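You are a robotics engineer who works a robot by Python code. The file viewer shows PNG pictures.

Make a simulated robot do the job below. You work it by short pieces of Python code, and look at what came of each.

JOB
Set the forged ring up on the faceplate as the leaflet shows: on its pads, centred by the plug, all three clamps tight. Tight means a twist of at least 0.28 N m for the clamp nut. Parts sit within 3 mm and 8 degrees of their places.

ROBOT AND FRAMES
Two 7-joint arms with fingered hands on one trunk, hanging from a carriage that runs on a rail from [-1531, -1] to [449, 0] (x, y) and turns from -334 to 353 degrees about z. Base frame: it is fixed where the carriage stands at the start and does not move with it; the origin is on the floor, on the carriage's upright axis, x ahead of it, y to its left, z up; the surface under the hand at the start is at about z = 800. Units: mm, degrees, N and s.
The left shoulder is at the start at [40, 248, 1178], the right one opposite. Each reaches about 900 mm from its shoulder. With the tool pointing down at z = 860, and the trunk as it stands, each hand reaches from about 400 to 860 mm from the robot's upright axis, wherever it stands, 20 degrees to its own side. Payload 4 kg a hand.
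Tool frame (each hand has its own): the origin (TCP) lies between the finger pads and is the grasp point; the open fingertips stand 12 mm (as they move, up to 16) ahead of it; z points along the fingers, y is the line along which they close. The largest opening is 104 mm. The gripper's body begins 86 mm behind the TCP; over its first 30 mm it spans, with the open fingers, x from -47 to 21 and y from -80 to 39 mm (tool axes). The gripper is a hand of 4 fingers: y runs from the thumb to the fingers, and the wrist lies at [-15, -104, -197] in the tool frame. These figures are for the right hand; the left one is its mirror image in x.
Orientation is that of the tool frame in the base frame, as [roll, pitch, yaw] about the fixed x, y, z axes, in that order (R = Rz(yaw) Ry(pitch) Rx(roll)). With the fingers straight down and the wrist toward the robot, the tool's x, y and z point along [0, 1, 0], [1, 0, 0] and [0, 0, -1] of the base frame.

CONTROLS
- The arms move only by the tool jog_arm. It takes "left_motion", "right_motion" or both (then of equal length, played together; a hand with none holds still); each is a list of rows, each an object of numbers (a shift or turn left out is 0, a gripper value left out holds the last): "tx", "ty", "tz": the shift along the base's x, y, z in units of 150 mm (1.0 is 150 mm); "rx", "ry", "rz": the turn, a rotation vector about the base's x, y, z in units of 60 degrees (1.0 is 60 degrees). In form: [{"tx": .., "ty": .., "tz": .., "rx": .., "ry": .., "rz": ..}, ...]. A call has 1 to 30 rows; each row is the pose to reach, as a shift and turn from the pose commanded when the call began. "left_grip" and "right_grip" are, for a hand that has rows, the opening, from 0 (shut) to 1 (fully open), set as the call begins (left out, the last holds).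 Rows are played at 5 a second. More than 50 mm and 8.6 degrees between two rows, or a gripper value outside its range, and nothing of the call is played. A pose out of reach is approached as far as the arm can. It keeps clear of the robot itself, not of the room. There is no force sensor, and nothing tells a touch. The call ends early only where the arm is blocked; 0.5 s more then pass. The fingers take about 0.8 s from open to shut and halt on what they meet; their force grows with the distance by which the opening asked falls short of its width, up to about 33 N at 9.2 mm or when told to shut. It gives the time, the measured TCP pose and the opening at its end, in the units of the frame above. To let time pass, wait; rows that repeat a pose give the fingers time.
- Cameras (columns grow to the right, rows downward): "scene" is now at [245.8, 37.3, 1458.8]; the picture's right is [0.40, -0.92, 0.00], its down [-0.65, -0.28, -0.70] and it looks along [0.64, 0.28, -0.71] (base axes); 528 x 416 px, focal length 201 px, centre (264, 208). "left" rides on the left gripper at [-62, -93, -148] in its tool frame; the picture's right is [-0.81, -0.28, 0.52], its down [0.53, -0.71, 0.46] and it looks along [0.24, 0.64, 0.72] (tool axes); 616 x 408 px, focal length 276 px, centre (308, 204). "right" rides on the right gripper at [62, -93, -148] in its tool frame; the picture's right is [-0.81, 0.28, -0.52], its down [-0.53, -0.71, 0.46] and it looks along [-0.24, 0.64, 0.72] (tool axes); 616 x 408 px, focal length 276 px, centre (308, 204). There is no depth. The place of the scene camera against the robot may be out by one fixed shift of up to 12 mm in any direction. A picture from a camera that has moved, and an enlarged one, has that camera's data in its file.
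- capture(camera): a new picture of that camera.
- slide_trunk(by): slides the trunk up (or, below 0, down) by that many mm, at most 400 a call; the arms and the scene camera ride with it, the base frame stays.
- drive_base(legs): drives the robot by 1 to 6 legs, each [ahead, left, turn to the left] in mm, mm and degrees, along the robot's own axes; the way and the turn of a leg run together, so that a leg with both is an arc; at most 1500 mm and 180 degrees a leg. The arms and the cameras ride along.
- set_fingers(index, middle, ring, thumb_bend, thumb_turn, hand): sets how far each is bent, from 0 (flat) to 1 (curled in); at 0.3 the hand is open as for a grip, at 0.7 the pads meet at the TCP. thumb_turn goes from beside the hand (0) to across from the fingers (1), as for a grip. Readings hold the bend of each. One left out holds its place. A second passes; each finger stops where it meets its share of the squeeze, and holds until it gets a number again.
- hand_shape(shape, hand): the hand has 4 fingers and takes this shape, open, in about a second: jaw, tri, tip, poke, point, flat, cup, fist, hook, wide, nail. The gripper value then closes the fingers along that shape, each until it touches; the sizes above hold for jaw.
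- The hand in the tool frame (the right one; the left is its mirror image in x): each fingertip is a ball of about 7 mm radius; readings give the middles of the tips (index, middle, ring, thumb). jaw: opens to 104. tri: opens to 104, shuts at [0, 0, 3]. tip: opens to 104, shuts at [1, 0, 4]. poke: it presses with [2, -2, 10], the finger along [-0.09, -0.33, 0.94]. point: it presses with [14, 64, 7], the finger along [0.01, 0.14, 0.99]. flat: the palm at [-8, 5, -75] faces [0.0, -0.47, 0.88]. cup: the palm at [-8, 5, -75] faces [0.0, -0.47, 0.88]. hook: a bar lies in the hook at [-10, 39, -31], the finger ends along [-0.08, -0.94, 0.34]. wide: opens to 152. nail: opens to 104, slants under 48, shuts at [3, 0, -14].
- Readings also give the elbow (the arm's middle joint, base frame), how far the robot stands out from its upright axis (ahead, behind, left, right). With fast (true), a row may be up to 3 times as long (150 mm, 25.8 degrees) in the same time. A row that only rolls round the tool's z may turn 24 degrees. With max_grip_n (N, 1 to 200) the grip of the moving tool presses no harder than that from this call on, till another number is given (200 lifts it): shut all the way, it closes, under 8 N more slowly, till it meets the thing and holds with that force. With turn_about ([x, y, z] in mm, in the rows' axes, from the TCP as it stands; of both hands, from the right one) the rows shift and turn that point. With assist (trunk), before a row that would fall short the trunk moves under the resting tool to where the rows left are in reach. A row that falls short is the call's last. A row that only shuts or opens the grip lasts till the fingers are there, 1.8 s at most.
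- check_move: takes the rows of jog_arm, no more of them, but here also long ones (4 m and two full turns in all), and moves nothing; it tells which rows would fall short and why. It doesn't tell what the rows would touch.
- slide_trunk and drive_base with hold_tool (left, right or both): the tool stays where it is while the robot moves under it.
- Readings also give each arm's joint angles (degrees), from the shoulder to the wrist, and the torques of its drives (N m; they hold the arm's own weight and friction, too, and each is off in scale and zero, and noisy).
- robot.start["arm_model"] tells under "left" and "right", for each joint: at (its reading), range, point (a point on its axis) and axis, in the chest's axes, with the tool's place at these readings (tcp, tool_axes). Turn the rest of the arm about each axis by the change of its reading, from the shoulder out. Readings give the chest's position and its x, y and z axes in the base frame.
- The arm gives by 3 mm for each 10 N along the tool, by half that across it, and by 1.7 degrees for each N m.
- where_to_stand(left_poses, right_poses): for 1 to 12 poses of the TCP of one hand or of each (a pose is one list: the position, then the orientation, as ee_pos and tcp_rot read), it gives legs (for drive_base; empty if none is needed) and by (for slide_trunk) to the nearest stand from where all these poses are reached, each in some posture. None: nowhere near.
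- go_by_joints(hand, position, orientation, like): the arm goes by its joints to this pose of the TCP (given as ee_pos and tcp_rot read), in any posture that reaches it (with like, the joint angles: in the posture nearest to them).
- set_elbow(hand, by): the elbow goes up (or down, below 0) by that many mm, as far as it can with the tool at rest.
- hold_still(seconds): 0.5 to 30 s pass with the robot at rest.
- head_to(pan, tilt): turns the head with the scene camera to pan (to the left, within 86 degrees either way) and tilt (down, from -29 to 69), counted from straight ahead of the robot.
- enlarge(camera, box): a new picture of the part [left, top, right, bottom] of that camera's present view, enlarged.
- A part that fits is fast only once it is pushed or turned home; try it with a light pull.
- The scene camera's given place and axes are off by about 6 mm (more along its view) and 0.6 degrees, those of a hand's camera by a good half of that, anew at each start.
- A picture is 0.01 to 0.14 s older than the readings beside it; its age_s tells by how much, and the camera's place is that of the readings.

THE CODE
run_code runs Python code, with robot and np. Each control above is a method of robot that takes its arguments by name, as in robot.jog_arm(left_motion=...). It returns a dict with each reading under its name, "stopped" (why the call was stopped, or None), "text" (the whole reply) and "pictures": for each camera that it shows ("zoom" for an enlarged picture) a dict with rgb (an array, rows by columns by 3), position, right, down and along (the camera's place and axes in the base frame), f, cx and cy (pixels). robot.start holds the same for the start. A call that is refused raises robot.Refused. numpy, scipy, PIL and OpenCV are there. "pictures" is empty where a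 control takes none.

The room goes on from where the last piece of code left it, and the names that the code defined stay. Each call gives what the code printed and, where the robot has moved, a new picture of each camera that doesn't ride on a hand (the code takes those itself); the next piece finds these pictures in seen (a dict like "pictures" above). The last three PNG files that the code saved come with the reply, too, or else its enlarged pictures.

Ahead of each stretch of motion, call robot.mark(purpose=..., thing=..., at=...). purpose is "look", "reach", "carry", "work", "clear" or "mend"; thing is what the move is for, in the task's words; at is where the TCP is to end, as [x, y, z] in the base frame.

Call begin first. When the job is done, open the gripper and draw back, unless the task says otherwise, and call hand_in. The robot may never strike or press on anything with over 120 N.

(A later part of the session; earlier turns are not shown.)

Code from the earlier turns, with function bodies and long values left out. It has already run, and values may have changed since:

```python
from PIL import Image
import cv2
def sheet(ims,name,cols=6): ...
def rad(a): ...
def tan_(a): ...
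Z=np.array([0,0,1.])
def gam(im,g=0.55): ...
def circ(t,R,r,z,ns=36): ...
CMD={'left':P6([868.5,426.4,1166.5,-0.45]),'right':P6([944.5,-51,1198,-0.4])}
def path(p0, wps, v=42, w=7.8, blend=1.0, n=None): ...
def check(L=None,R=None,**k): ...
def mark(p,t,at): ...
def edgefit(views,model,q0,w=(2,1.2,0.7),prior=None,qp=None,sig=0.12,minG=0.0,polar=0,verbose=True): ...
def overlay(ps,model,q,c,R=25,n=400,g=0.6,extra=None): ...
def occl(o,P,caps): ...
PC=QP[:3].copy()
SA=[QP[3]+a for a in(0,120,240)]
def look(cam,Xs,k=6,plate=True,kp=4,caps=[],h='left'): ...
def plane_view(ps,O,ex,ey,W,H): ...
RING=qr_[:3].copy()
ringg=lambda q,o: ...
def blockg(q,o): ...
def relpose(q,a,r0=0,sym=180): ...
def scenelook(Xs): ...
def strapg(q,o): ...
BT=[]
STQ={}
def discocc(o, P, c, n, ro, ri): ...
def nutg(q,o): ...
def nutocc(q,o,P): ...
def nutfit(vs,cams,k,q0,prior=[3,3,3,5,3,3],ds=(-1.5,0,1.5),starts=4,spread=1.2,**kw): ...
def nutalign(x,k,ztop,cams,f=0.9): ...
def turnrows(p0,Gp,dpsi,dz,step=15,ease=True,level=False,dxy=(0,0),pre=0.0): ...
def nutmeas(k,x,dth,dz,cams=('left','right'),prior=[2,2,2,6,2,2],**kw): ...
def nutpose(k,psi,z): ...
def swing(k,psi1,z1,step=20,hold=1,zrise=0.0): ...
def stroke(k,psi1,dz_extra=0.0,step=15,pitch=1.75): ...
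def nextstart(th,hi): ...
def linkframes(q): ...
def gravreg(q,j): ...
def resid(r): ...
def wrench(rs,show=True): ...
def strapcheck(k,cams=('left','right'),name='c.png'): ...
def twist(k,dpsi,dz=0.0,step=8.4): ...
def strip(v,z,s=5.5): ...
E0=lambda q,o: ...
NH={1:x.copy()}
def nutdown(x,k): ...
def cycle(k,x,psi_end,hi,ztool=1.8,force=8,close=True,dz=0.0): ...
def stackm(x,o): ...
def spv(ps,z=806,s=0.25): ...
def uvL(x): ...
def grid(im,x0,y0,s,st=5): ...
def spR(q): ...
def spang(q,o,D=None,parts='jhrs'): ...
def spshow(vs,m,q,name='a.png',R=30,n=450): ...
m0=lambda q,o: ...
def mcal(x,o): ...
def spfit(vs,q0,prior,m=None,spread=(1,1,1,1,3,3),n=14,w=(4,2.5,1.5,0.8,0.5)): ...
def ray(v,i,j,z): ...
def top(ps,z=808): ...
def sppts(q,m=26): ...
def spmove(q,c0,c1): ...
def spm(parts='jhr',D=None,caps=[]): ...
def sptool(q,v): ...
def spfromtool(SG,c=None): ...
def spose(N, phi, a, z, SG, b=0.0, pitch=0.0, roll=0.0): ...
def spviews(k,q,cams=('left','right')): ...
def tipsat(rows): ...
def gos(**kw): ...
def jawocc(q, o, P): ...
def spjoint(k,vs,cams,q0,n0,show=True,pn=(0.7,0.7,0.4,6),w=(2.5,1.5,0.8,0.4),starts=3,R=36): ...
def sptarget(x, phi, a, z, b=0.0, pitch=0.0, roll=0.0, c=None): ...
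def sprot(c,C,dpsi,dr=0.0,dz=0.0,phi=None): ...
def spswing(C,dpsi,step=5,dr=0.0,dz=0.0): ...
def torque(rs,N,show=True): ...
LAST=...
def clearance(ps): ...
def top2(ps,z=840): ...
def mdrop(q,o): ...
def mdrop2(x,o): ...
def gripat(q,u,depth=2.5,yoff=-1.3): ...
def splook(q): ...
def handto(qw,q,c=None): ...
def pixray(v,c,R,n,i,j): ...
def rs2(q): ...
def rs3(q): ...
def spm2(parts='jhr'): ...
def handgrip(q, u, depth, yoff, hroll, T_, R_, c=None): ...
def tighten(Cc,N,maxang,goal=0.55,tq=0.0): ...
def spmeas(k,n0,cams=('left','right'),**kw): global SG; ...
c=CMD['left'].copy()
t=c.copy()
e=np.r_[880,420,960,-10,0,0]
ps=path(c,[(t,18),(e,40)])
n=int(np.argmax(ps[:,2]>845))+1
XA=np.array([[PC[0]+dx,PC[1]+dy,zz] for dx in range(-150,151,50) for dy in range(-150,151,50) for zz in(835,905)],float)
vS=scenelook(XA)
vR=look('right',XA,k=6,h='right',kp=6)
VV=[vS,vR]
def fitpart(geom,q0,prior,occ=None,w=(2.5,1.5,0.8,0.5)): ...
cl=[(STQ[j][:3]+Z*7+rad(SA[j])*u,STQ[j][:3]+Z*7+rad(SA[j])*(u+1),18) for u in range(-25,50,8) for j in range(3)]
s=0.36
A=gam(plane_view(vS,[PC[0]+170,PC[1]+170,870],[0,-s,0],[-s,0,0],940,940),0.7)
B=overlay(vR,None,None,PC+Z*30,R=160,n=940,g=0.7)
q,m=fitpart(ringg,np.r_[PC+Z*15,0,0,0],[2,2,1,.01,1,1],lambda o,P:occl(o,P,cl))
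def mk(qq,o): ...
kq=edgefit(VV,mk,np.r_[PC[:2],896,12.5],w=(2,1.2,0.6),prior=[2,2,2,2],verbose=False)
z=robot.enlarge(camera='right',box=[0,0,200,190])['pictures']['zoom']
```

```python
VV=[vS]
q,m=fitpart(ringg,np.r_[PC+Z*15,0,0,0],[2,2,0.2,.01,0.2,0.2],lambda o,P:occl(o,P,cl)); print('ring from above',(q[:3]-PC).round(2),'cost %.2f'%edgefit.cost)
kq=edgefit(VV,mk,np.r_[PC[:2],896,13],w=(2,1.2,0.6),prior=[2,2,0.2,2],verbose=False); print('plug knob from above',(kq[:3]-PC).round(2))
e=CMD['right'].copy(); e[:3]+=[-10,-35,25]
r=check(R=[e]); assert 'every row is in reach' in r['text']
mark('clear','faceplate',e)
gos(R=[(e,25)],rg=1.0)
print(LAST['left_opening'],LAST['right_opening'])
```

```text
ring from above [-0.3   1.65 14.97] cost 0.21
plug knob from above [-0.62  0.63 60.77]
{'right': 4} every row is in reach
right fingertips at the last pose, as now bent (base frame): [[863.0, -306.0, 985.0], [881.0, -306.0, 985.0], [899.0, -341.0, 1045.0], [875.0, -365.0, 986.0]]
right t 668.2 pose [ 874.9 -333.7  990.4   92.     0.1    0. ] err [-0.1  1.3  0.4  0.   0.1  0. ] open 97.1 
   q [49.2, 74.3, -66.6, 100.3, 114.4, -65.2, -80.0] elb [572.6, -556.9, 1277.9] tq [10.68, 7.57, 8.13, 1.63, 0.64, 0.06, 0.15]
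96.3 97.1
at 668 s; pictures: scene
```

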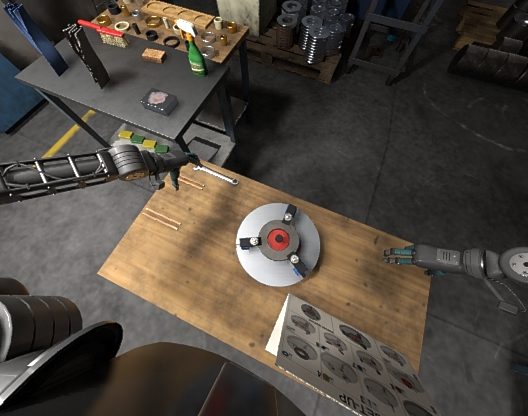

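Request:
hand_in()

```text
Handed in.
```

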